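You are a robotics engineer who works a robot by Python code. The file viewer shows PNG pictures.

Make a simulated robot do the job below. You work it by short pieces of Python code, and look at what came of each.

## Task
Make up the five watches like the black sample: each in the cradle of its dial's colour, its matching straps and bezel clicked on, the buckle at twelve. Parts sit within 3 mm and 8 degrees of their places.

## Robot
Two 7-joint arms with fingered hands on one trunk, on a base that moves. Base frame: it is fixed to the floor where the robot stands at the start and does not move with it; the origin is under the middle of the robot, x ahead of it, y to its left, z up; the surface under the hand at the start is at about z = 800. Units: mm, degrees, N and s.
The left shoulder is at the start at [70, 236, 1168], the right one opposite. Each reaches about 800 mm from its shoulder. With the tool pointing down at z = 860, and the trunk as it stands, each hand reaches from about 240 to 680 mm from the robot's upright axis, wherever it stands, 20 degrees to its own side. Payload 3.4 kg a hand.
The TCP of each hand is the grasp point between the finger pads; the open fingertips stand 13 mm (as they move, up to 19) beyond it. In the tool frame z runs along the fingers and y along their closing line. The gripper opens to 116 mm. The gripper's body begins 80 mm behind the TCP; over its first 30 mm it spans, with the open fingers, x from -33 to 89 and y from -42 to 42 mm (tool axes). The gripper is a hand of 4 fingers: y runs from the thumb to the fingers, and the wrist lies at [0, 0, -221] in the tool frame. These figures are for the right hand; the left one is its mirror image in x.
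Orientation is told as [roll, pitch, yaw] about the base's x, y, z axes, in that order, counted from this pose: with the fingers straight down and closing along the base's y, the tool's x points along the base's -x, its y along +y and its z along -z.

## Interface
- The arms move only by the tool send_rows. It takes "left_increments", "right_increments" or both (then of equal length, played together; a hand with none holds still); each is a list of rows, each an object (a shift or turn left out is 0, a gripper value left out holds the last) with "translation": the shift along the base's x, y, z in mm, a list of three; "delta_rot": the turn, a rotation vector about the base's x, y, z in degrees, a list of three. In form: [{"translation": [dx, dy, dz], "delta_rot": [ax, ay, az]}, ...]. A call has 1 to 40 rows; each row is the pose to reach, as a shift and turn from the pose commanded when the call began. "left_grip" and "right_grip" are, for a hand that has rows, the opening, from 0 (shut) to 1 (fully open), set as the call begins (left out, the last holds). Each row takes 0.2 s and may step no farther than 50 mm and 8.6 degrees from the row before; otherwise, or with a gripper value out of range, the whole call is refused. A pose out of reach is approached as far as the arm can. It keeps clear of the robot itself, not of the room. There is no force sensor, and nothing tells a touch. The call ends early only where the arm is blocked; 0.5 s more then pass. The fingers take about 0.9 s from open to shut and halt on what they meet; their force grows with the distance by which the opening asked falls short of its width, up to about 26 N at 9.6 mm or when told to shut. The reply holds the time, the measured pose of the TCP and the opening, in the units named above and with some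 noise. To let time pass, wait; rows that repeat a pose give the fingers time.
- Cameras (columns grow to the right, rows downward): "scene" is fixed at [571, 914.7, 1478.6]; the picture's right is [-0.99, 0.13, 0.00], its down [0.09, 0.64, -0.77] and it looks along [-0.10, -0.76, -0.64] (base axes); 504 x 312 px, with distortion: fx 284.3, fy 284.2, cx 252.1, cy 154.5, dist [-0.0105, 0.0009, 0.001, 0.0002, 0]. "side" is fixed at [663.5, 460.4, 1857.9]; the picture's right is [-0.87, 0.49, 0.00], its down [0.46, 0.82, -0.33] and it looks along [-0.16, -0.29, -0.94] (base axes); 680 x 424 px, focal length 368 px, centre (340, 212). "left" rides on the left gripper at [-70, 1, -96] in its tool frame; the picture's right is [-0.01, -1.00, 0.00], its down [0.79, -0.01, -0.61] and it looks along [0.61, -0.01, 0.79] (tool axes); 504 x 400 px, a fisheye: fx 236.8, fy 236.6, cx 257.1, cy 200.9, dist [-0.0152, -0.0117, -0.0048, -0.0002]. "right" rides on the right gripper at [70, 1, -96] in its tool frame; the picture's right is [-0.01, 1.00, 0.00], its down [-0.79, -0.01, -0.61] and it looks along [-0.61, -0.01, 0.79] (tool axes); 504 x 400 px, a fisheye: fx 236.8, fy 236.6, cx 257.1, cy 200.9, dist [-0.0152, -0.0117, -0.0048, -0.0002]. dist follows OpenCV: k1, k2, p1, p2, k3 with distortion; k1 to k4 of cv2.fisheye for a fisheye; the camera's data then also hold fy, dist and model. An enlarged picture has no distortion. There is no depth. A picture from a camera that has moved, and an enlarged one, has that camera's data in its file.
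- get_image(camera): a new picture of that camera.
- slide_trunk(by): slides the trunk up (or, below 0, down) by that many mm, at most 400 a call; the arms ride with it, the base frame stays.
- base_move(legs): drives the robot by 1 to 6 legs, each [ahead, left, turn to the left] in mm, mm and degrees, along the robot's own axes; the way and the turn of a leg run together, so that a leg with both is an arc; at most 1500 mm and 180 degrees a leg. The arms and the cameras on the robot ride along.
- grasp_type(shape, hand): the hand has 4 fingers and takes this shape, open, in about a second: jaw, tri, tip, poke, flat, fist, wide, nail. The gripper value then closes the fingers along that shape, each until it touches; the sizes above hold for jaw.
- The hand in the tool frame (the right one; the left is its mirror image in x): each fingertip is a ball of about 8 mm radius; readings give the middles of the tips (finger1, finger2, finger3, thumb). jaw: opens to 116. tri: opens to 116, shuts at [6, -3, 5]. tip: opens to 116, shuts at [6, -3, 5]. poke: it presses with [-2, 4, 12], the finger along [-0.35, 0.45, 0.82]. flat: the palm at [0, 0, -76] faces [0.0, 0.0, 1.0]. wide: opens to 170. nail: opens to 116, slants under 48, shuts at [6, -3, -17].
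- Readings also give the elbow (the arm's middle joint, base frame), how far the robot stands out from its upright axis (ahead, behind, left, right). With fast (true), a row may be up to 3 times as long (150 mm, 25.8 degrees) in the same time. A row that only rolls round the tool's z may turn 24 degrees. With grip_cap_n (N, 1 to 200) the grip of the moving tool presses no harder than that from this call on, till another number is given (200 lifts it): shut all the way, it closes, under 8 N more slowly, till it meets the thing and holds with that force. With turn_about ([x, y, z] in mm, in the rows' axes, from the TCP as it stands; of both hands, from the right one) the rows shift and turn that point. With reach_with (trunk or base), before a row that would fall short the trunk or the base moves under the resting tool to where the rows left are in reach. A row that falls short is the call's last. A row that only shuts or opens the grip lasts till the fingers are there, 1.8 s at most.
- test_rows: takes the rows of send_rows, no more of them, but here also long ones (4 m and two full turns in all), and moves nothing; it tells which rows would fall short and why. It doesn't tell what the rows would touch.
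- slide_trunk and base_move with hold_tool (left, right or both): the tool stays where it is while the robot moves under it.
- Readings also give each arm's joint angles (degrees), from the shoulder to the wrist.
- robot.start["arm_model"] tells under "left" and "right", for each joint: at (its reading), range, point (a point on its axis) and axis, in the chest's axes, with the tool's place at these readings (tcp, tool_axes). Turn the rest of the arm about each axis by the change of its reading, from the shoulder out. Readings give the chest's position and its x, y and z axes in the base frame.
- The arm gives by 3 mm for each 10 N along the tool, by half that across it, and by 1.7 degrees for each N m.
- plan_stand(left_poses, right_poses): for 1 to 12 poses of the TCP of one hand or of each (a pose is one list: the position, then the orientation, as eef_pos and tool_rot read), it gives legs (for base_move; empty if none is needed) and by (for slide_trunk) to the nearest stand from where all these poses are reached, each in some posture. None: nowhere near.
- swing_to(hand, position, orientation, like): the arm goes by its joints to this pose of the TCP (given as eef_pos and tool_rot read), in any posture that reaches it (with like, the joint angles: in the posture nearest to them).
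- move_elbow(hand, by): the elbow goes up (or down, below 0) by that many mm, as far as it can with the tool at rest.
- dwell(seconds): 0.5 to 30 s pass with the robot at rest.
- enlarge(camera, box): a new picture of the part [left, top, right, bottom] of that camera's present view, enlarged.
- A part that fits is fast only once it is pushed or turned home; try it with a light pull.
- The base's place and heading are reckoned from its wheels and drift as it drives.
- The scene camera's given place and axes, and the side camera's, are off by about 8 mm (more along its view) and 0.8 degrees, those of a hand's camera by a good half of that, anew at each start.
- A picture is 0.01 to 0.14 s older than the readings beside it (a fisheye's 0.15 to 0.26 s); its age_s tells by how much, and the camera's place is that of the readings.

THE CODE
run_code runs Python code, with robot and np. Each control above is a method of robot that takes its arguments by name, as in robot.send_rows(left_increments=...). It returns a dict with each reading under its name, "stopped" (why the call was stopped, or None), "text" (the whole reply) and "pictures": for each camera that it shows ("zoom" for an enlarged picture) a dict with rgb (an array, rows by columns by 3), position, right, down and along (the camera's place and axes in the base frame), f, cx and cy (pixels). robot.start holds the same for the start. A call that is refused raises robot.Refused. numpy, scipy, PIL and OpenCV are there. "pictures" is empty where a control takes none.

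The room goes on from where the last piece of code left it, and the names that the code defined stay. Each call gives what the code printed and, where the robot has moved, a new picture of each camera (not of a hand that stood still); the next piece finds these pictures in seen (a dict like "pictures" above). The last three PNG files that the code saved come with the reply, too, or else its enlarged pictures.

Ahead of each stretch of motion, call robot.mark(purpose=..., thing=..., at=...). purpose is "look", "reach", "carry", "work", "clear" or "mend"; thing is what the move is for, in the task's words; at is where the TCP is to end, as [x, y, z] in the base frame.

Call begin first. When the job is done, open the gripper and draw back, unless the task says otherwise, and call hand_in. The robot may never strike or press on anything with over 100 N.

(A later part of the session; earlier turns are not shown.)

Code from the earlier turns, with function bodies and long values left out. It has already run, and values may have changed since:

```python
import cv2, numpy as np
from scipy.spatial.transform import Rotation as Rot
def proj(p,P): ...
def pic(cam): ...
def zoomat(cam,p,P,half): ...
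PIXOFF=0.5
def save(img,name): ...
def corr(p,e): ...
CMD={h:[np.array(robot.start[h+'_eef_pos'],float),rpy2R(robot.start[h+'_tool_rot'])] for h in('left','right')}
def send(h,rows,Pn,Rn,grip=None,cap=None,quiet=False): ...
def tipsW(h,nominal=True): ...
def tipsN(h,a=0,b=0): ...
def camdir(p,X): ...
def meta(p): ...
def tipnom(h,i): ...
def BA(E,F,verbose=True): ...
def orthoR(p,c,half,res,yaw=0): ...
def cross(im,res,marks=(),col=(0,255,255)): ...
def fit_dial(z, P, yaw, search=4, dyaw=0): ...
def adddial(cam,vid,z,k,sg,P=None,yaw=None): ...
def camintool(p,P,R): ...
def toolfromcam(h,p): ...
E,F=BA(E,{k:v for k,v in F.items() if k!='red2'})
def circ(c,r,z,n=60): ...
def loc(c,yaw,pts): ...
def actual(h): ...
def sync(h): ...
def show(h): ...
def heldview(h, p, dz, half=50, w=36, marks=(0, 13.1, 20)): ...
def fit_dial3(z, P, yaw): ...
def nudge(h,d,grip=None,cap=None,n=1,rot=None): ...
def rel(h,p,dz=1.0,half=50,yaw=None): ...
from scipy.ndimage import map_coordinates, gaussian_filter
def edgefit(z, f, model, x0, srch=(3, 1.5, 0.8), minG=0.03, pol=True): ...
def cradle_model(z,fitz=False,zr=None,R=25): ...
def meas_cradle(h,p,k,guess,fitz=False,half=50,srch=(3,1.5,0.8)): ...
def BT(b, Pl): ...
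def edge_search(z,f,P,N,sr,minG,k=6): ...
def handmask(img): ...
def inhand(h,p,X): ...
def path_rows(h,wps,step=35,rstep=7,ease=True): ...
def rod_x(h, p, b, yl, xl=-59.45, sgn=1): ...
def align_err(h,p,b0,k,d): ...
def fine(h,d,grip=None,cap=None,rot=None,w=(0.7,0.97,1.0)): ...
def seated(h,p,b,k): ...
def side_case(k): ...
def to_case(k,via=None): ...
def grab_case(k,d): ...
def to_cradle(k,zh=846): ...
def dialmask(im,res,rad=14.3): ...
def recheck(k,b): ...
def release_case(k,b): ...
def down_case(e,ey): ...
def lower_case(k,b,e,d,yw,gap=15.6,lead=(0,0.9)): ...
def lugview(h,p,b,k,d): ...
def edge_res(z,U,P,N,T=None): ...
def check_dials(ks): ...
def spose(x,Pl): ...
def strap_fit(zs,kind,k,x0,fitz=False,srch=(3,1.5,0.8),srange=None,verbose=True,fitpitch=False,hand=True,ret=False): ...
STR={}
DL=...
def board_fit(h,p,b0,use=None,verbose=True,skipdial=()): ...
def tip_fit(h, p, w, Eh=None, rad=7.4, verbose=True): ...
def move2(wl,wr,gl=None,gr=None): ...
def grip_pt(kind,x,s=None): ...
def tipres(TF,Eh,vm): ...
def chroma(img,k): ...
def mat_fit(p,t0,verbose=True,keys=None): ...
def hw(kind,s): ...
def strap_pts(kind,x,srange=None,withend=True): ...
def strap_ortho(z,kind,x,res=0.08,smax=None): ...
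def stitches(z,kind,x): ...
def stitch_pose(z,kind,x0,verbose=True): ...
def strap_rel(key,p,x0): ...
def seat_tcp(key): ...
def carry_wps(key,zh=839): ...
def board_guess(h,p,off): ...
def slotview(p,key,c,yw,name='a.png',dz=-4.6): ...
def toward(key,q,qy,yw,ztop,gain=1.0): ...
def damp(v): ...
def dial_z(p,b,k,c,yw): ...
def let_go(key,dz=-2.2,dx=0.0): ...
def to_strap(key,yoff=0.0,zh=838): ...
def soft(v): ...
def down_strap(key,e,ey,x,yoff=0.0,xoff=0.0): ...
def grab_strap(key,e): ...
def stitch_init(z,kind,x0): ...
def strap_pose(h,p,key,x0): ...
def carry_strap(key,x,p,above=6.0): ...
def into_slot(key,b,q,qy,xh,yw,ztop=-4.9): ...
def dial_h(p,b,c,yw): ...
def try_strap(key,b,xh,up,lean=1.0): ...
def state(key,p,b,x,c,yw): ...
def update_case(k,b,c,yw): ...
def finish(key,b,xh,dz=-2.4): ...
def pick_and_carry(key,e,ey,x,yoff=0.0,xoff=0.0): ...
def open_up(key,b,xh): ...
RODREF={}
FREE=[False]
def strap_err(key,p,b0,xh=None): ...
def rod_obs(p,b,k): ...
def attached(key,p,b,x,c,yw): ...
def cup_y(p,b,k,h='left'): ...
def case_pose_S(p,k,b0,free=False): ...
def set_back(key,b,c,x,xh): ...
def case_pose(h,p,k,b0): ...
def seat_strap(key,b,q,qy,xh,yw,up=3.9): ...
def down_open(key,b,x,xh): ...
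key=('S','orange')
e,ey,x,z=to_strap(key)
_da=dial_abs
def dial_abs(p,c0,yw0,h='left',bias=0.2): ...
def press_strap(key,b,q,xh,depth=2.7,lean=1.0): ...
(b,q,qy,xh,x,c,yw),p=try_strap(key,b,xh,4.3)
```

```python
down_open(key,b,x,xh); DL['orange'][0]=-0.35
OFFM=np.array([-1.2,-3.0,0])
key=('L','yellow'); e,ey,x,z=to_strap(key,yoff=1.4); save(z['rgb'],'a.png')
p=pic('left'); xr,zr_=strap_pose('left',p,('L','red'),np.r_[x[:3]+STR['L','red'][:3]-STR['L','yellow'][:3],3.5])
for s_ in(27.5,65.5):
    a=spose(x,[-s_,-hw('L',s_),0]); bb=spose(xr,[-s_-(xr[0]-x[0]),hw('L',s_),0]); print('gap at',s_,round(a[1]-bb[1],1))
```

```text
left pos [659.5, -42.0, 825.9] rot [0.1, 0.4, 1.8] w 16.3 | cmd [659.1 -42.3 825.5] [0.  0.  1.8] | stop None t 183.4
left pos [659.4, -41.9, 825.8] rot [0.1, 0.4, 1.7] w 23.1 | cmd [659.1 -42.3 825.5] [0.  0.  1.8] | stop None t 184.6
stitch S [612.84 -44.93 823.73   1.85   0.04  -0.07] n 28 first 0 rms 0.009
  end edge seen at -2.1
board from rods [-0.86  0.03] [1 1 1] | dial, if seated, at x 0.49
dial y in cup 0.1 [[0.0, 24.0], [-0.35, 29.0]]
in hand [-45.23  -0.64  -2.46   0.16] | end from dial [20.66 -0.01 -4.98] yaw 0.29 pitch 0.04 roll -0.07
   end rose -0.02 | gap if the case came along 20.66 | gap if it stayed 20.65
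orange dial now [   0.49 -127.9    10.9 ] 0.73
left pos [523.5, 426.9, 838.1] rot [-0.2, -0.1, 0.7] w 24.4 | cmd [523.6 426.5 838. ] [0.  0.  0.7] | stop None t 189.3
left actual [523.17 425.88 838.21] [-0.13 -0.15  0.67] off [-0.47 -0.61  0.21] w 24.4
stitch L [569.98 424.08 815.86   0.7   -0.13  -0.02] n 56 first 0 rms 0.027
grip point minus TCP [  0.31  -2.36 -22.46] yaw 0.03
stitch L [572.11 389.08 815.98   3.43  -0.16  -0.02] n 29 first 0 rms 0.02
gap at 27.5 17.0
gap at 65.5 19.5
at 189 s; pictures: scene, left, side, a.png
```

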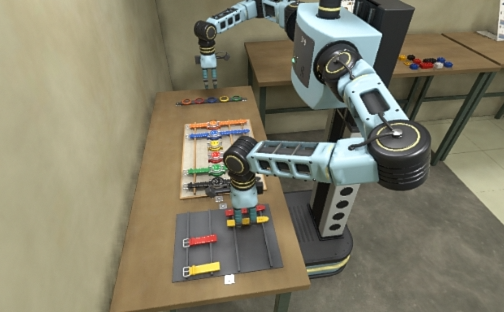

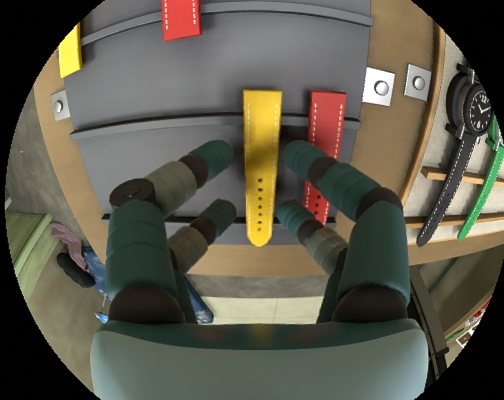

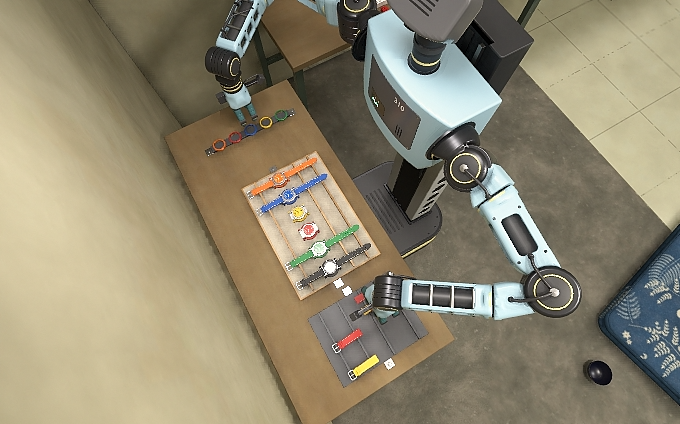

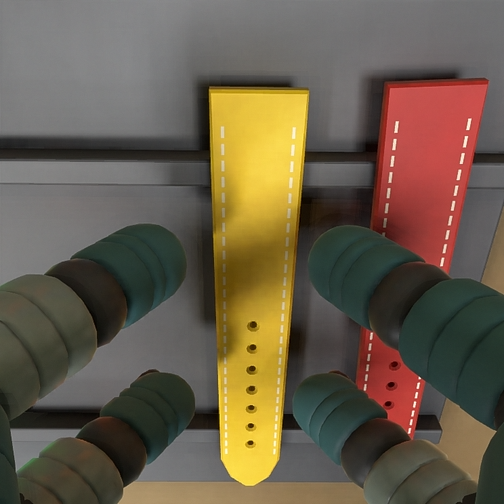

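```python
FREE[0]=False
b,q,qy,xh,x,c,yw=pick_and_carry(key,e,ey,x,yoff=1.5)
```

```text
left pos [523.6, 426.1, 818.8] rot [-0.2, -0.1, 0.7] w 24.4 | cmd [523.8 426.1 818.5] [0.  0.  0.7] | stop None t 190.7
left actual [523.6  424.6  818.28] [-0.12 -0.11  0.66] off [-0.18 -1.5  -0.26] w 24.4
stitch L [570.27 424.58 815.57   0.68  -0.16  -0.07] n 56 first 0 rms 0.026
grip point minus TCP [ 0.17 -0.57 -2.84] yaw 0.02
left pos [523.7, 426.2, 818.8] rot [-0.1, -0.1, 0.7] w 16.2 | cmd [523.8 425.8 818.5] [0.  0.  0.7] | stop None t 191.5
[[-19.4, 16.0, 5.3], [18.9, 15.4, 4.8], [19.1, -14.7, 5.2], [-18.8, -16.6, 5.1]]
stitch L [569.9  425.35 815.63   0.34  -0.13  -0.06] n 56 first 0 rms 0.022
grip point minus TCP [-0.36  0.34 -2.7 ] yaw -0.31
left pos [524.3, 84.1, 832.7] rot [-0.1, -0.1, 0.7] w 16.3 | cmd [524.4  82.4 831.2] [0.  0.  0.8] | stop None t 196.0
left actual [523.88  81.67 832.66] [ 0.   -0.03  0.69] off [-0.5  -0.73  1.47] w 16.3
stitch L [570.21  81.93 830.33   0.27   0.01   0.24] n 56 first 0 rms 0.029
  end edge seen at -1.1
board [591.63  82.91 817.91   0.73] ['o', 'b', 'y', 'r', 'g'] res 0.33 own minus expected [-0.31 -0.08  0.  ] size z 10.51 score 0.94
in hand [46.33 -0.29 -2.34 -0.42] | end from dial [-21.55  -0.96   1.52] yaw 0.44 pitch 0.01 roll 0.24
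at 196 s; pictures: scene, left, side, c.png, a.png
```

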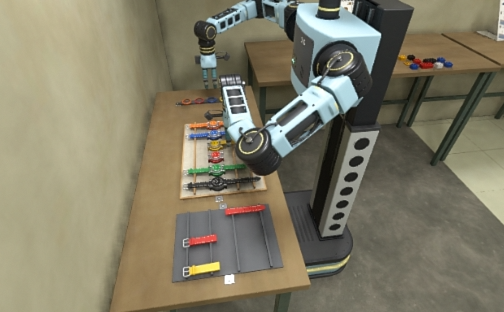

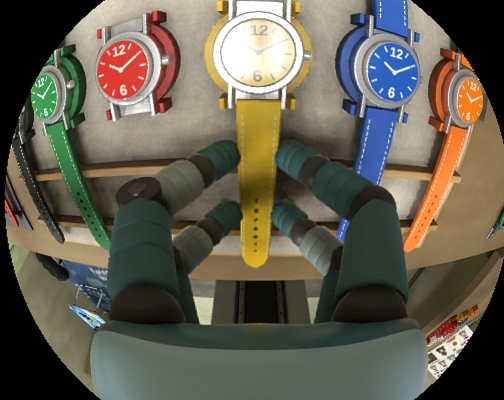

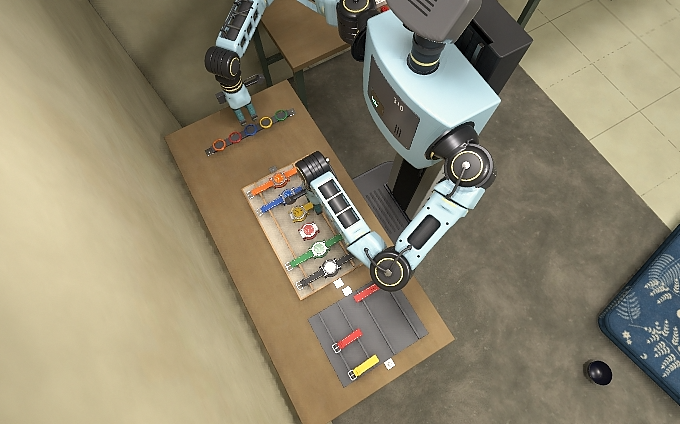

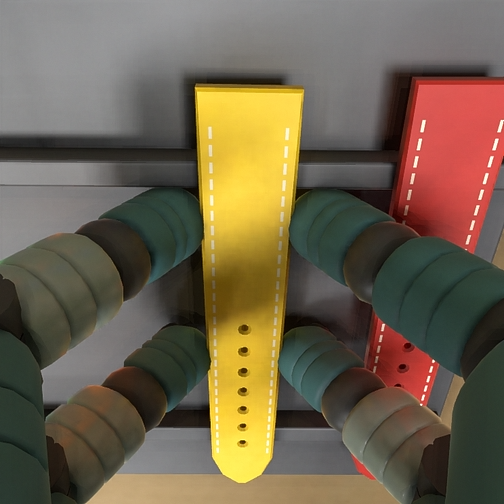

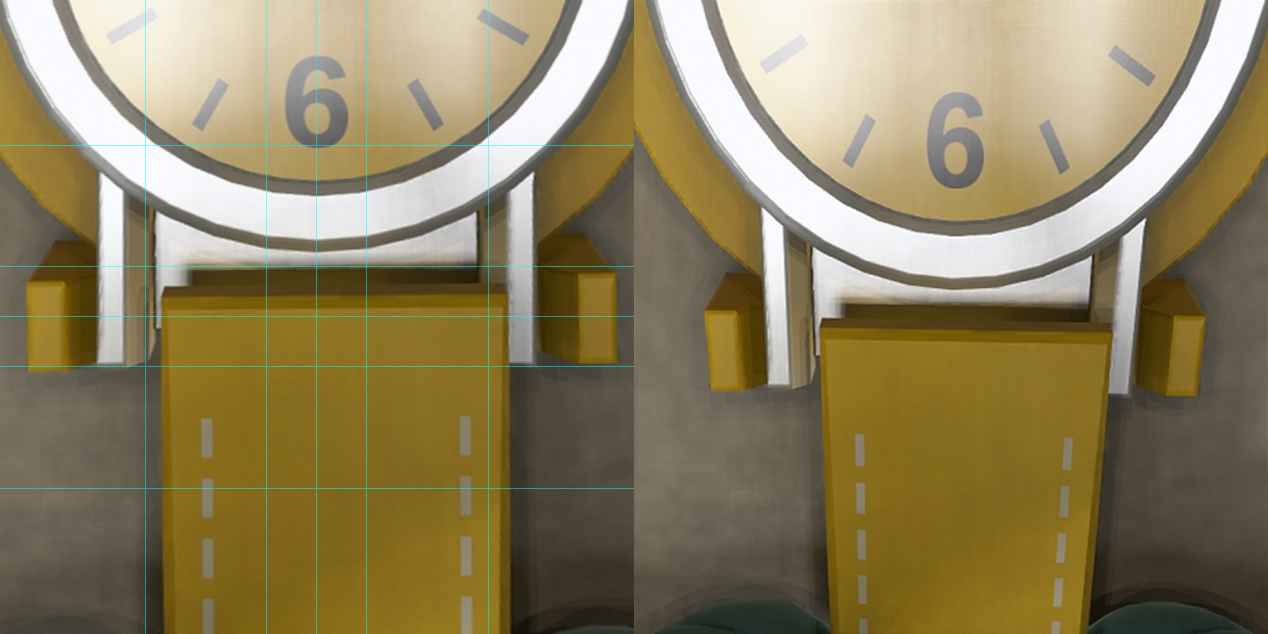

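```python
import inspect
b,q,qy,xh,x,c,yw=seat_strap(key,b,q,qy,xh,yw)
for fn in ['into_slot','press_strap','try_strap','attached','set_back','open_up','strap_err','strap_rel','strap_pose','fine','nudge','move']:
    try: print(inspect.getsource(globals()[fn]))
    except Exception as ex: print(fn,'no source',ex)
```

```text
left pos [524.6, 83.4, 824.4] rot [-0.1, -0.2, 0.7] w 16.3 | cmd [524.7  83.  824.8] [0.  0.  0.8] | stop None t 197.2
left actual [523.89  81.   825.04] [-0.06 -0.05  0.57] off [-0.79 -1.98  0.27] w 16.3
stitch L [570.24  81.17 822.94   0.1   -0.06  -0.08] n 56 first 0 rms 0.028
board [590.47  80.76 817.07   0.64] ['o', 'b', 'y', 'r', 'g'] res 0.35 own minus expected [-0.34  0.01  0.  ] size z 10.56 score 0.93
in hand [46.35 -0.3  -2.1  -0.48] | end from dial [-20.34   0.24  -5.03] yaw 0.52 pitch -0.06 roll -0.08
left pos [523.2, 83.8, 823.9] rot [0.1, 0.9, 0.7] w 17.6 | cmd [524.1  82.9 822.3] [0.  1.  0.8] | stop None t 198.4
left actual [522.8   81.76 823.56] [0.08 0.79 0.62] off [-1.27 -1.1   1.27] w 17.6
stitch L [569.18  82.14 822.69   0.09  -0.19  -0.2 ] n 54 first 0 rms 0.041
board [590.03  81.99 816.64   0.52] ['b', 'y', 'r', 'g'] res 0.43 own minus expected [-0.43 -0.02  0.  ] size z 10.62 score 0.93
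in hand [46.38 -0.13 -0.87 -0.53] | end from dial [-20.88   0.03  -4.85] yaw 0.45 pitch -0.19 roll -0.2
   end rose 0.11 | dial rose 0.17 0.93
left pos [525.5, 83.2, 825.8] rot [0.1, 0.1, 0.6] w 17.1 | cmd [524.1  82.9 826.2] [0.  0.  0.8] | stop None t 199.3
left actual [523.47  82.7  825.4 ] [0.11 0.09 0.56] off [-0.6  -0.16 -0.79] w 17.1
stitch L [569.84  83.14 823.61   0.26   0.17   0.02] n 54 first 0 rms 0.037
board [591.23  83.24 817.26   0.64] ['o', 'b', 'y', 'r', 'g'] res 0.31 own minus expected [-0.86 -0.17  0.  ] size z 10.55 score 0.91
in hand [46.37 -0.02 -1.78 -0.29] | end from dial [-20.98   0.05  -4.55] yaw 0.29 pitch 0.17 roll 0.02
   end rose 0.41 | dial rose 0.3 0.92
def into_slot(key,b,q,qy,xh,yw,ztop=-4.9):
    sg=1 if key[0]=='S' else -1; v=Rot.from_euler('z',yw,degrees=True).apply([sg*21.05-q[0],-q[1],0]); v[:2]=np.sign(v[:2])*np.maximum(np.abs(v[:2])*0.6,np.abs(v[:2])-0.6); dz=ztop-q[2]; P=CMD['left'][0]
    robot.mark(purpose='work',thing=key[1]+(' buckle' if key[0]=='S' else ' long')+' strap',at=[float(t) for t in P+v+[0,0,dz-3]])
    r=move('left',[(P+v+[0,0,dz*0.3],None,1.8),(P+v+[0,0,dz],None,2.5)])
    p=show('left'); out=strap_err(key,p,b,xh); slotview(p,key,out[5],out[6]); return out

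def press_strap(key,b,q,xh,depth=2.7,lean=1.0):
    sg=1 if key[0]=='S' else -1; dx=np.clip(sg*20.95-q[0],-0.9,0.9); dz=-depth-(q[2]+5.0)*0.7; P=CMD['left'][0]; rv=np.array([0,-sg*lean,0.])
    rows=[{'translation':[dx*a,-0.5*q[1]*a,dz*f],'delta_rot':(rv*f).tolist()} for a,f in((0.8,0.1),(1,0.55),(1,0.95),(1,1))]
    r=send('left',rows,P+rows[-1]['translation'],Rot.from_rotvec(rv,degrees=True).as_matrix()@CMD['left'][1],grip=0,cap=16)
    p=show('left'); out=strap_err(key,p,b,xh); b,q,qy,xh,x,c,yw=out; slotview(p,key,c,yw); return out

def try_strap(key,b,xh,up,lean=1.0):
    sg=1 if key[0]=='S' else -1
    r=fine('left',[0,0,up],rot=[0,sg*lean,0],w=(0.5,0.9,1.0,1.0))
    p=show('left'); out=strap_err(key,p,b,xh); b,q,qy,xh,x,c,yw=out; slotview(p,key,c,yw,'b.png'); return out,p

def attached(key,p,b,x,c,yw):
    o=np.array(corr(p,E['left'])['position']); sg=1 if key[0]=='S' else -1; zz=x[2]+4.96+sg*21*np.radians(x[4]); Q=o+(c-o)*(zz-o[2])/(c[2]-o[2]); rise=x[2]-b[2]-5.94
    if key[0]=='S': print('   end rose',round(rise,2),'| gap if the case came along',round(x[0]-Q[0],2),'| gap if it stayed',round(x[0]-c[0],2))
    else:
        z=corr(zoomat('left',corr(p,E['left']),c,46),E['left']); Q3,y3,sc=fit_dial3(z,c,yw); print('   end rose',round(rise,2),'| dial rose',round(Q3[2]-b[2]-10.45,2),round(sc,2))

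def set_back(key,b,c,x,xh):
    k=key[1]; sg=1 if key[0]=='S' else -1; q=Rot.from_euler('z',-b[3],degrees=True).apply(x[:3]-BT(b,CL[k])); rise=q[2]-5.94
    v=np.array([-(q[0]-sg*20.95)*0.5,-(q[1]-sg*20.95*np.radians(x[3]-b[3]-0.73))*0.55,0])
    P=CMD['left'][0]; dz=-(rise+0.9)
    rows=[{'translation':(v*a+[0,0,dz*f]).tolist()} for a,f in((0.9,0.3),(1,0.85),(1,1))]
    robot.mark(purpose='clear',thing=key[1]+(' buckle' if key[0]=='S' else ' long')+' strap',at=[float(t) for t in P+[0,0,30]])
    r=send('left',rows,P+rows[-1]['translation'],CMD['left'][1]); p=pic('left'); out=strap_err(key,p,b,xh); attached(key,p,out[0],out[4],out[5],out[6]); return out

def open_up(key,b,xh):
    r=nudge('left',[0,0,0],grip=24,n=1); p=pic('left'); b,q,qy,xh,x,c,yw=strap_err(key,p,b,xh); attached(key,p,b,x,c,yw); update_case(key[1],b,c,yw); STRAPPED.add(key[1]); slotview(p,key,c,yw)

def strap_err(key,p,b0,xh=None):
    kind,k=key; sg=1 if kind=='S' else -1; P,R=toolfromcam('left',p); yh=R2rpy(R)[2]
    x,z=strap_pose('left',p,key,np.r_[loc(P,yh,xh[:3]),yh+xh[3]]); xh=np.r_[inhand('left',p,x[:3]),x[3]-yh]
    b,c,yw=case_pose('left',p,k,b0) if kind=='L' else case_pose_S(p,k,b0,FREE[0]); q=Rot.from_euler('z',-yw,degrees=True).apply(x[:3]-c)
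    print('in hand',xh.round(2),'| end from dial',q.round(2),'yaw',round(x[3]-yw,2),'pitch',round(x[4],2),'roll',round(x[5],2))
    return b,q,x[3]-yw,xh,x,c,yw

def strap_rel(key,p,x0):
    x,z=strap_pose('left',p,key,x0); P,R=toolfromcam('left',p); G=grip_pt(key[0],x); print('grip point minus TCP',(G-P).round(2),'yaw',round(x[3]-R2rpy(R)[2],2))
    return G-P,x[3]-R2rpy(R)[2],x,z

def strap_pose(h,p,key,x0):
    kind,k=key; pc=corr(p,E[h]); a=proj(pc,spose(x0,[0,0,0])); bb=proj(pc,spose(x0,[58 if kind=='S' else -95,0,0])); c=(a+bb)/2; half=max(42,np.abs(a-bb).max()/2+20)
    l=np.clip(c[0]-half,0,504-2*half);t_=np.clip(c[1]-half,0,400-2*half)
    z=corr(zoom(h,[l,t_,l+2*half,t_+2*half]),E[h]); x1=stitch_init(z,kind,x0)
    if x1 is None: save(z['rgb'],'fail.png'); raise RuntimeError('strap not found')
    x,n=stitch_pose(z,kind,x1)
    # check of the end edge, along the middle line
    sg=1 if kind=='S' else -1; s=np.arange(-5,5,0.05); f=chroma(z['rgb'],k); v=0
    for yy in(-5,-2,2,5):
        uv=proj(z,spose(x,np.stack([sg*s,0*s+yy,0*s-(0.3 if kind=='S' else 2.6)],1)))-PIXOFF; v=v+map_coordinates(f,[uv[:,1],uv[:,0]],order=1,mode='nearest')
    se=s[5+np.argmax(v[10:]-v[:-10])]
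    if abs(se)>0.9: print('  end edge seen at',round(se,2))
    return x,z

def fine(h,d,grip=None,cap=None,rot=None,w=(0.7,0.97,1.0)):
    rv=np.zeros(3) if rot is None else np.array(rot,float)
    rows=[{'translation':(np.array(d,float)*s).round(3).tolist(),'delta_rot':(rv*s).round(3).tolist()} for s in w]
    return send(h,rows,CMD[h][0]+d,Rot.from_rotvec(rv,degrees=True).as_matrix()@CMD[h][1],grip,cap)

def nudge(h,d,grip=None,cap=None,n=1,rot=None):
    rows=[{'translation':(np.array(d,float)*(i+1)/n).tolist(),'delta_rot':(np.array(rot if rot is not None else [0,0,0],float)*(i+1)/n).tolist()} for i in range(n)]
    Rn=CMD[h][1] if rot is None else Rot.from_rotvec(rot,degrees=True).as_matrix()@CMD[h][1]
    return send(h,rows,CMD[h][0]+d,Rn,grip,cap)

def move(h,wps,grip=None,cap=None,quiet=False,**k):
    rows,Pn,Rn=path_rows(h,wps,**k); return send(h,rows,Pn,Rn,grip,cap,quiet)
at 199 s; pictures: scene, left, side, a.png, b.png
```

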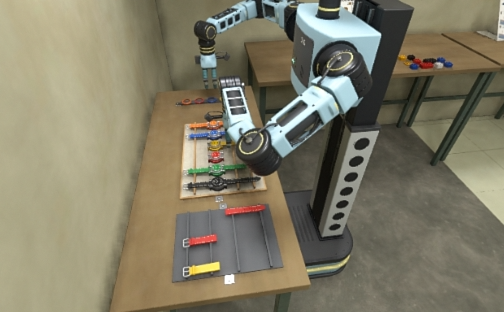

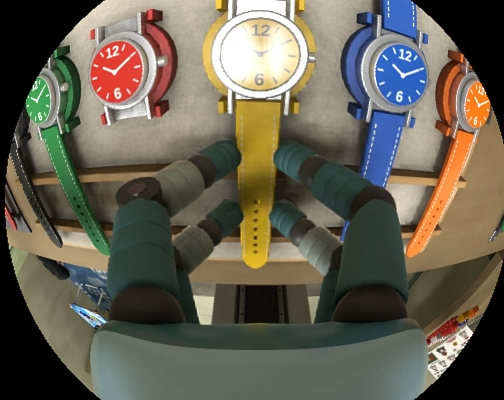

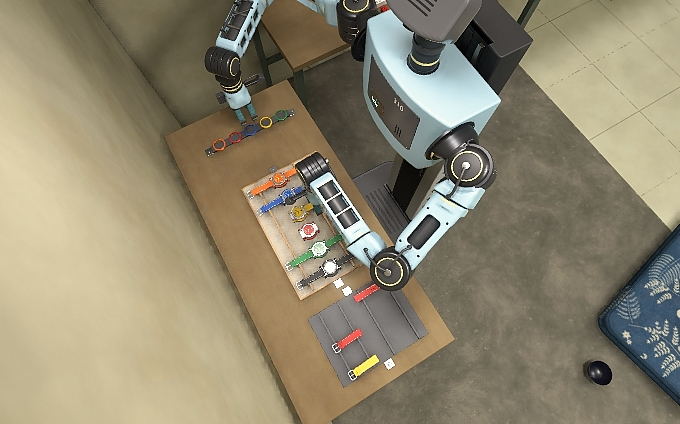

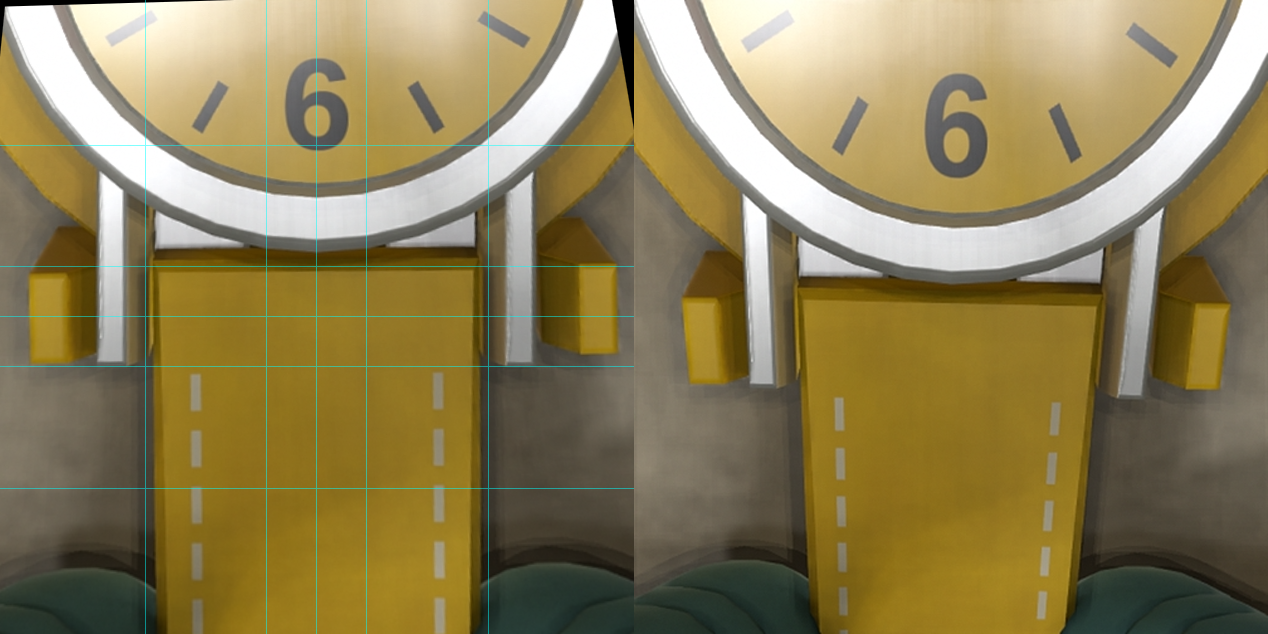

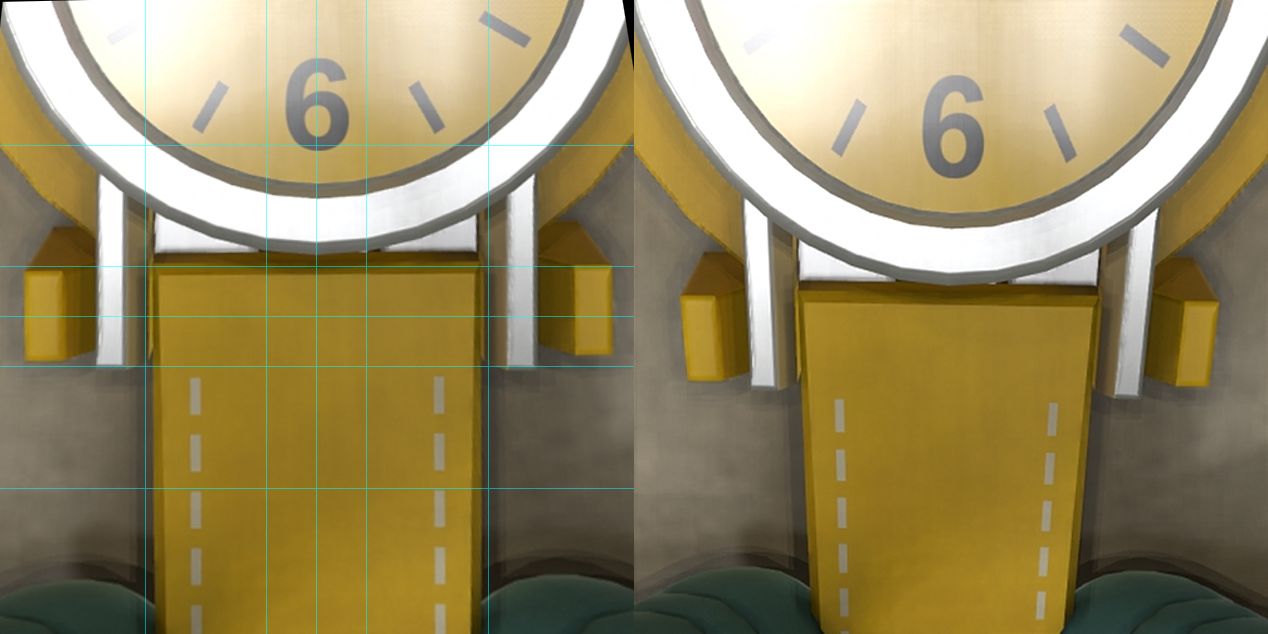

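```python
(b,q,qy,xh,x,c,yw),p=try_strap(key,b,xh,1.0,lean=0); attached(key,p,b,x,c,yw)
```

```text
left pos [525.1, 83.3, 826.1] rot [0.1, 0.0, 0.6] w 17.2 | cmd [524.1  82.9 827.2] [0.  0.  0.8] | stop None t 200.2
left actual [523.46  81.69 828.34] [0.14 0.03 0.6 ] off [-0.61 -1.17  1.15] w 17.2
stitch L [569.85  82.12 826.59   0.3    0.14  -0.14] n 54 first 0 rms 0.038
board [591.05  82.2  818.98   0.73] ['o', 'b', 'y', 'r', 'g'] res 0.31 own minus expected [-0.72 -0.16  0.  ] size z 12.0 score 0.93
in hand [46.39 -0.06 -1.75 -0.3 ] | end from dial [-20.93   0.06  -3.28] yaw 0.36 pitch 0.14 roll -0.14
   end rose 1.68 | dial rose 1.55 0.92
at 200 s; pictures: scene, side, b.png
```

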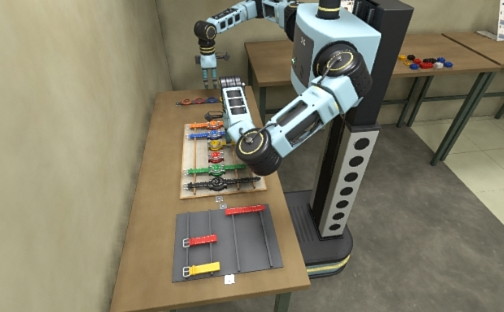

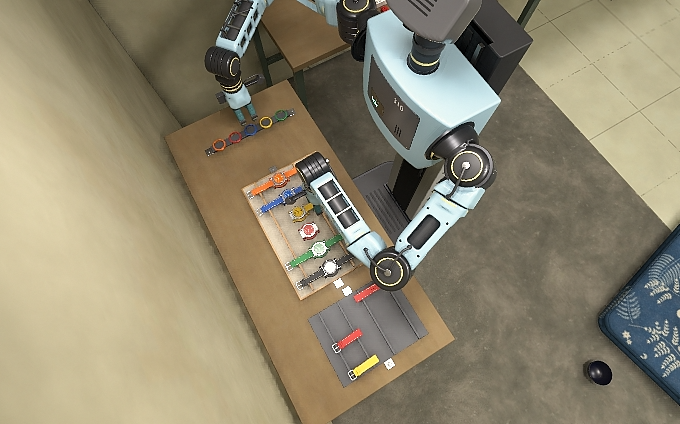

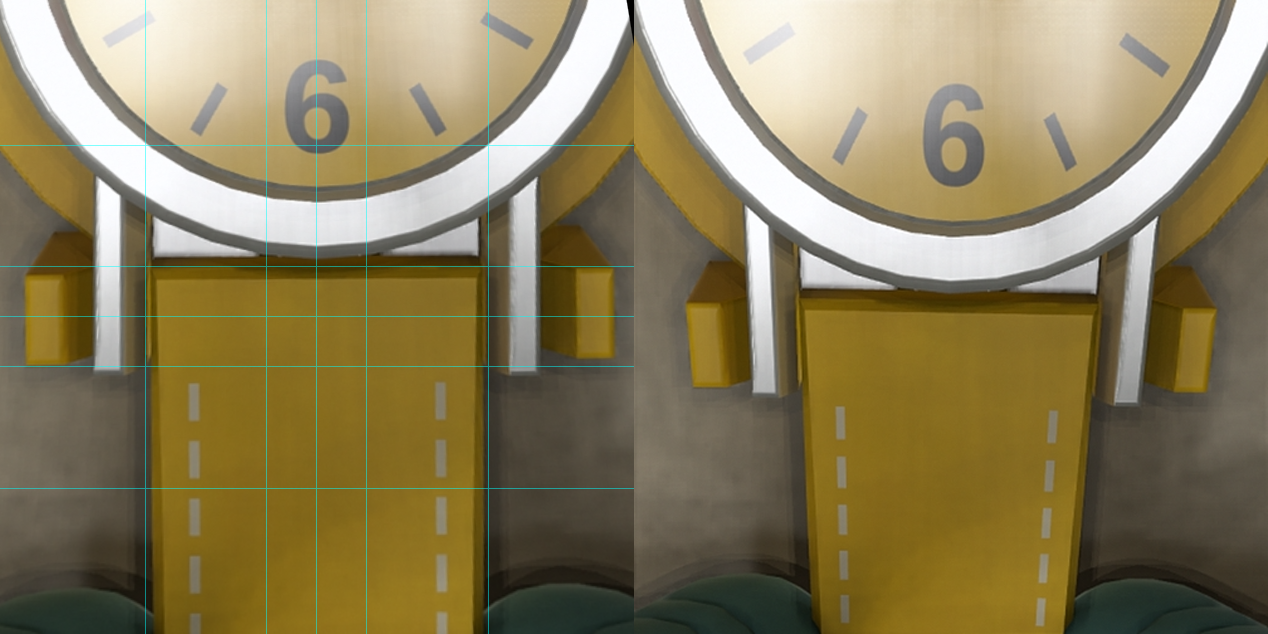

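```python
b,q,qy,xh,x,c,yw=set_back(key,b,c,x,xh); open_up(key,b,xh)
SG=[None]
def grip_pt(kind,x,s=None): 
    s=s or SG[0] or (45.0 if kind=='S' else 46.5); return spose(x,[(1 if kind=='S' else -1)*s,0,0])
print({k:np.round(v,1) for k,v in STR.items()})
```

```text
left pos [524.1, 82.2, 823.3] rot [0.1, 0.0, 0.5] w 17.3 | cmd [524.2  83.  824.6] [0.  0.  0.8] | stop None t 201.0
stitch L [569.74  83.71 823.34   0.05  -0.04  -0.06] n 55 first 0 rms 0.059
board [590.55  83.71 816.25   0.56] ['b', 'y', 'r', 'g'] res 0.27 own minus expected [-0.37 -0.21  0.  ] size z 11.61 score 0.93
in hand [46.37 -0.24 -1.59 -0.51] | end from dial [-20.89   0.09  -3.81] yaw 0.37 pitch -0.04 roll -0.06
   end rose 1.15 | dial rose 0.98 0.92
left pos [524.1, 82.5, 822.8] rot [0.1, 0.0, 0.5] w 24.5 | cmd [524.2  83.  824.6] [0.  0.  0.8] | stop None t 202.2
stitch L [569.76  83.64 822.96   0.06  -0.08   0.04] n 56 first 0 rms 0.02
board [590.72  83.61 816.88   0.73] ['o', 'b', 'y', 'r', 'g'] res 0.3 own minus expected [-0.46 -0.15  0.  ] size z 10.48 score 0.92
in hand [46.35 -0.69 -1.45 -0.54] | end from dial [-20.95   0.    -4.82] yaw 0.5 pitch -0.08 roll 0.04
   end rose 0.14 | dial rose 0.04 0.93
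yellow dial now [-0.01 -0.14 10.9 ] -1.17
{('S', 'green'): array([604.2, 389.7, 816.1,   1.1,   0. ]), ('S', 'blue'): array([603.4, 428.2, 816.1,   0.8,   0. ]), ('S', 'red'): array([603. , 467.8, 816.1,   1.1,   0. ]), ('S', 'orange'): array([602.3, 507.1, 816.1,   0.9,   0. ]), ('S', 'yellow'): array([597.1, 547.6, 816.1,   2.9,   0. ]), ('L', 'red'): array([573.2, 393.4, 816.1,   3.5,   0. ]), ('L', 'yellow'): array([571.3, 428.7, 816.1,   0.8,   0. ]), ('L', 'orange'): array([563.8, 470.9, 816.1,   1.6,   0. ]), ('L', 'green'): array([570. , 506. , 816.1,   0.5,   0. ]), ('L', 'blue'): array([569.8, 545.4, 816.1,   0.7,   0. ])}
at 202 s; pictures: scene, left, side, a.png
```

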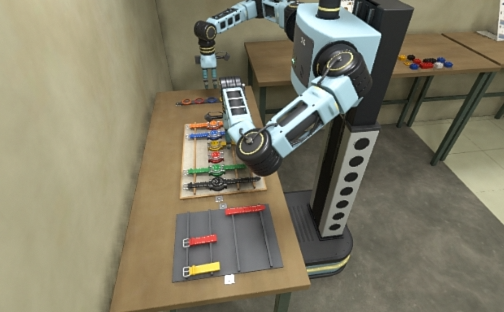

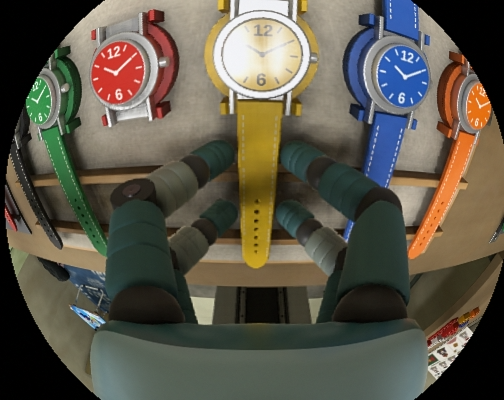

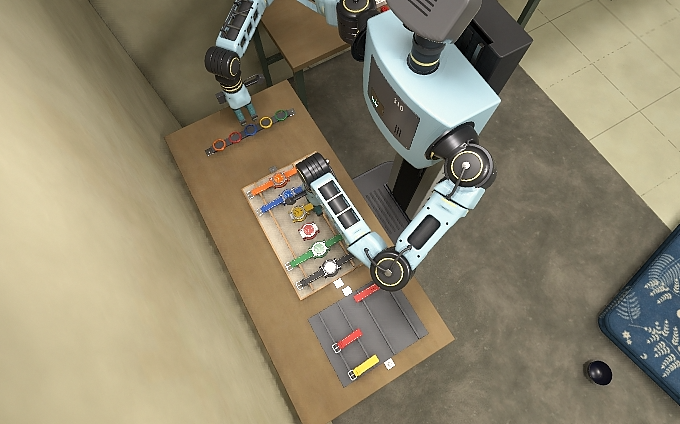

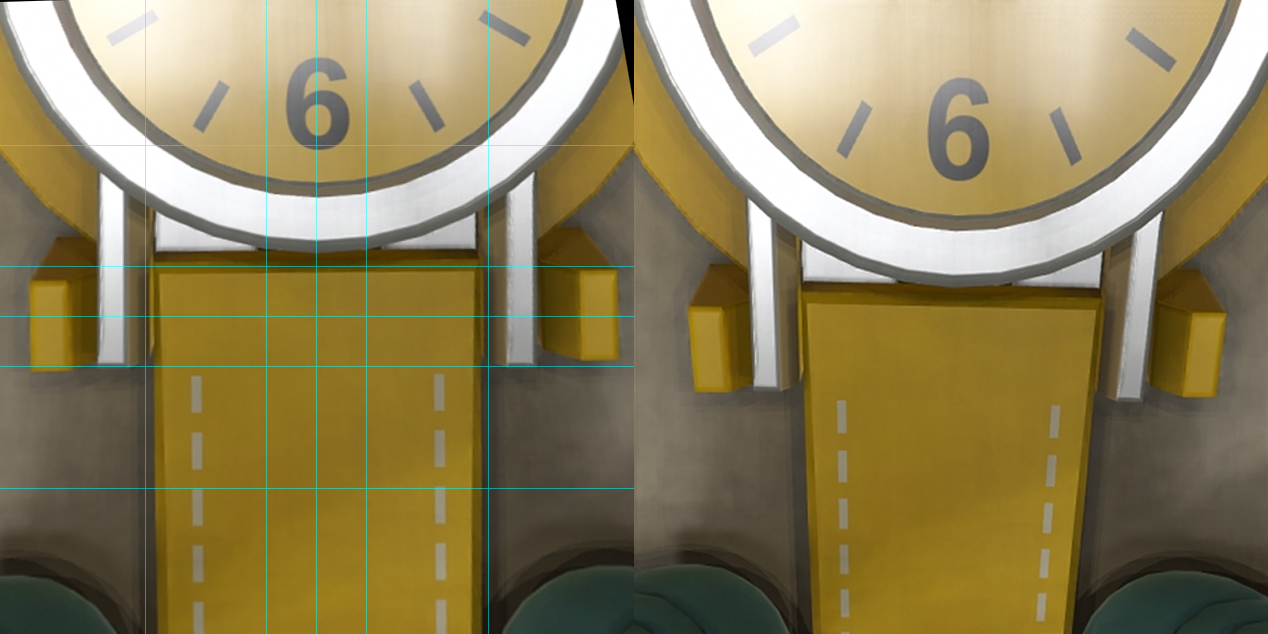

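```python
key=('S','yellow'); FREE[0]=False; SG[0]=49.8
e,ey,x,z=to_strap(key); 
im=z['rgb'].copy()
from PIL import Image, ImageDraw
I=Image.fromarray(im); d=ImageDraw.Draw(I)
for s in(30.8,68.8):
    for yy in(-17,17):
        t=np.linspace(0,2*np.pi,40); pts=np.stack([s+7.5*np.cos(t),yy+7.5*np.sin(t),0*t-1.5],1); uv=proj(z,spose(x,pts)); d.line([tuple(a) for a in uv],fill=(0,255,255),width=1)
I.save('c.png')
p=pic('left'); pc=corr(p,E['left']); zz=corr(zoomat('left',pc,spose(x,[55,0,0]),110),E['left']); I=Image.fromarray(zz['rgb']); d=ImageDraw.Draw(I)
for s in(30.8,68.8):
    for yy in(-17,17):
        t=np.linspace(0,2*np.pi,40); pts=np.stack([s+7.5*np.cos(t),yy+7.5*np.sin(t),0*t-1.5],1); uv=proj(zz,spose(x,pts)); d.line([tuple(a) for a in uv],fill=(0,255,255),width=1)
I.save('a.png')
```

```text
left pos [646.6, 547.5, 837.4] rot [0.1, 0.2, 2.9] w 25.0 | cmd [645.7 547.2 838. ] [0.  0.  2.8] | stop None t 206.8
left actual [644.88 546.91 838.63] [0.13 0.26 2.77] off [-0.78 -0.24  0.63] w 25.0
stitch S [596.45 543.73 817.36   2.92   0.73   0.01] n 28 first 0 rms 0.015
grip point minus TCP [  1.3   -0.64 -21.9 ] yaw 0.16
at 207 s; pictures: scene, left, side, c.png, a.png
```

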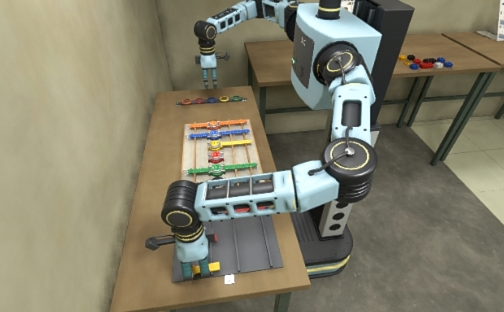

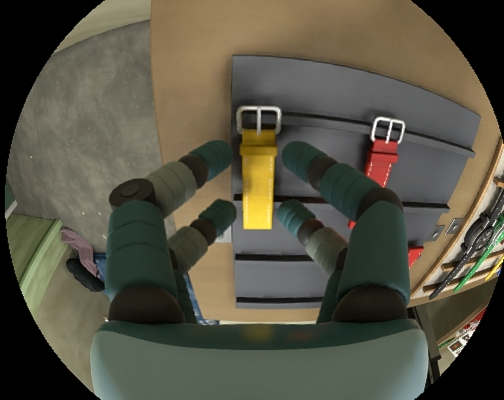

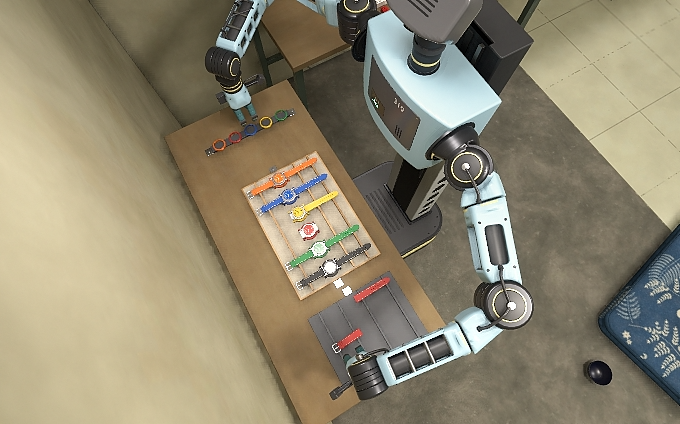

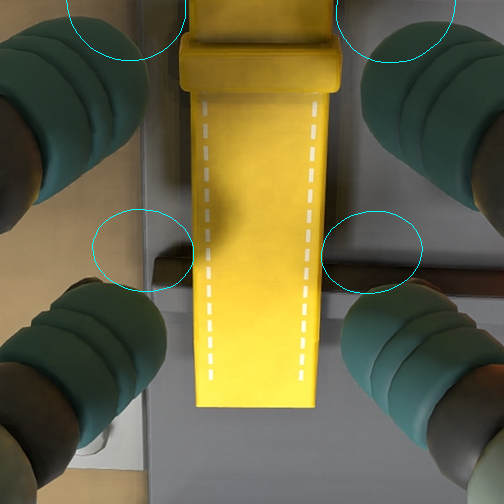

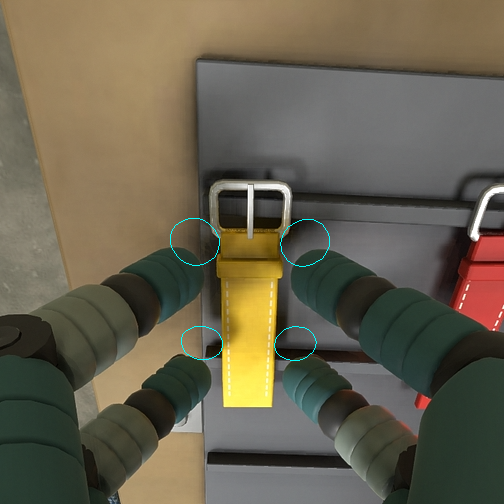

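```python
def sortho(z,x,zz,s0,s1,yh,res=10):
    S,Y=np.meshgrid(np.arange(s1,s0,-1/res),np.arange(yh,-yh,-1/res),indexing='ij')
    uv=proj(z,spose(x,np.stack([S.ravel(),Y.ravel(),0*S.ravel()+zz],1)))-PIXOFF
    im=np.stack([map_coordinates(z['rgb'][...,c].astype(float),[uv[:,1],uv[:,0]],order=1).reshape(S.shape) for c in range(3)],-1).astype(np.uint8)
    I=Image.fromarray(im); d=ImageDraw.Draw(I)
    for s in range(int(np.ceil(s0/5))*5,s1,5):
        d.line([(0,(s1-s)*res),(im.shape[1],(s1-s)*res)],fill=(0,255,255) if s%10==0 else (0,120,120)); d.text((2,(s1-s)*res),str(s),fill=(255,255,255))
    for y in(-15,-10,10,15): d.line([((yh-y)*res,0),((yh-y)*res,im.shape[0])],fill=(0,120,120))
    return np.array(I)
z1=corr(zoomat('left',pc,spose(x,[50,0,0]),75),E['left'])
save(np.concatenate([sortho(z1,x,0,-3,97,26),sortho(z1,x,-3.3,-3,97,26)],1),'a.png')
```

```text
at 207 s; pictures: a.png
```

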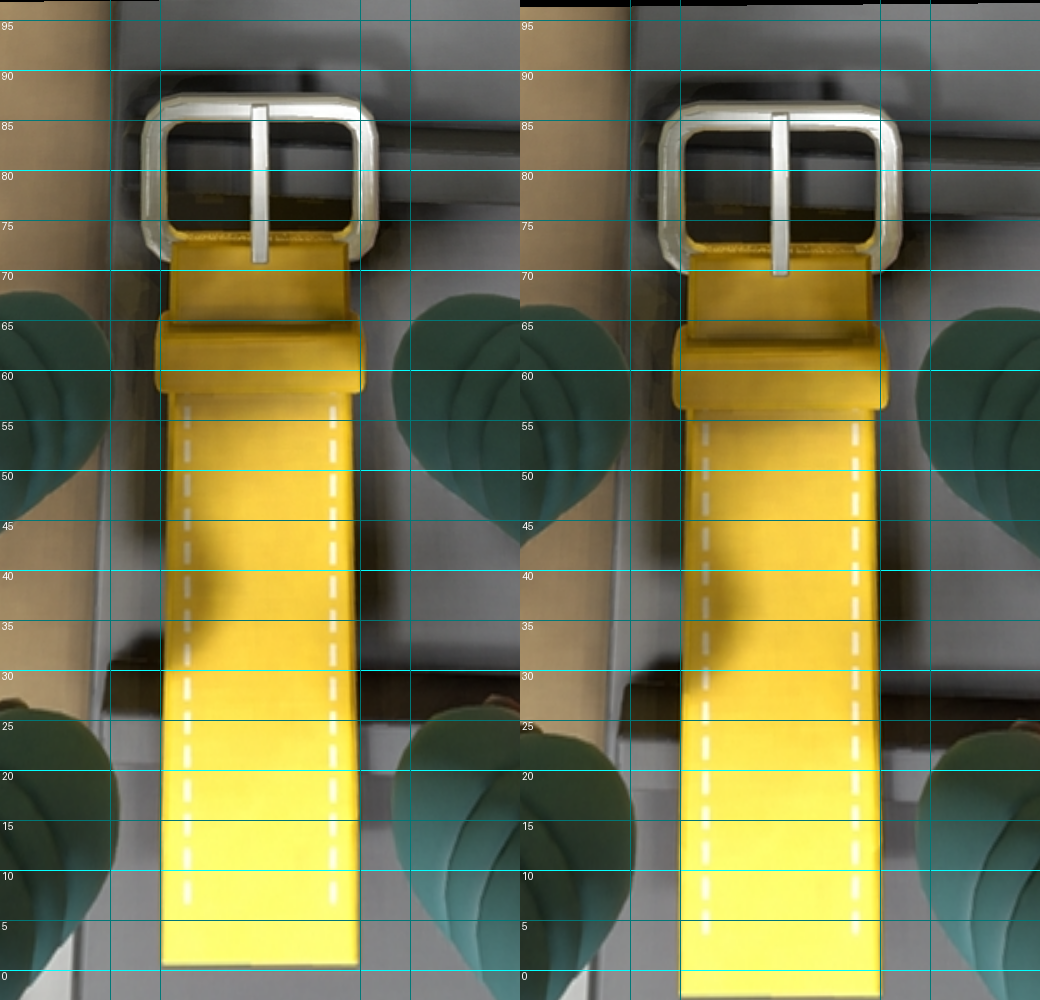

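```python
SG[0]=49.5; e=e-[0.3,0,0]
b,q,qy,xh,x,c,yw=pick_and_carry(key,e,ey,x,xoff=0.0)
```

```text
left pos [646.9, 546.4, 818.4] rot [0.1, 0.2, 2.9] w 25.0 | cmd [646.1 546.9 819.1] [0.  0.  2.9] | stop None t 208.2
left actual [644.69 546.22 818.71] [0.07 0.33 2.84] off [-1.43 -0.64 -0.39] w 25.0
stitch S [595.45 545.04 816.62   1.85   0.76  -0.05] n 28 first 0 rms 0.01
grip point minus TCP [ 0.24  0.41 -2.75] yaw -1.0
left pos [647.1, 546.6, 818.1] rot [0.1, 0.2, 2.9] w 18.1 | cmd [646.1 547.1 819.1] [0.  0.  2.9] | stop None t 209.2
[[-18.7, 15.9, 5.4], [18.3, 16.5, 4.0], [19.0, -15.1, 4.1], [-18.8, -15.9, 4.1]]
stitch S [597.4  544.9  816.92   1.92   0.6   -0.45] n 28 first 0 rms 0.011
grip point minus TCP [ 1.99  0.03 -2.  ] yaw -0.93
left pos [658.8, 83.0, 829.7] rot [0.0, 0.1, 1.1] w 18.5 | cmd [659.5  83.  830.1] [0.  0.  1.1] | stop None t 214.3
left actual [657.7   81.83 831.18] [0.02 0.14 1.05] off [-1.77 -1.19  1.1 ] w 18.5
stitch S [610.54  80.83 829.93   0.78   0.66  -0.65] n 28 first 0 rms 0.016
dial score 1.0 rods [ 0.15 -0.52 -0.9 ] [52. 30. 30.] [0.35 0.02 0.1 ]
dial y in cup 0.02 [[-0.1, 24.0], [-0.22, 24.0]]
in hand [-47.17  -0.13  -1.25  -0.27] | end from dial [20.42 -2.09  1.36] yaw 1.27 pitch 0.66 roll -0.65
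at 214 s; pictures: scene, left, side, c.png, a.png
```

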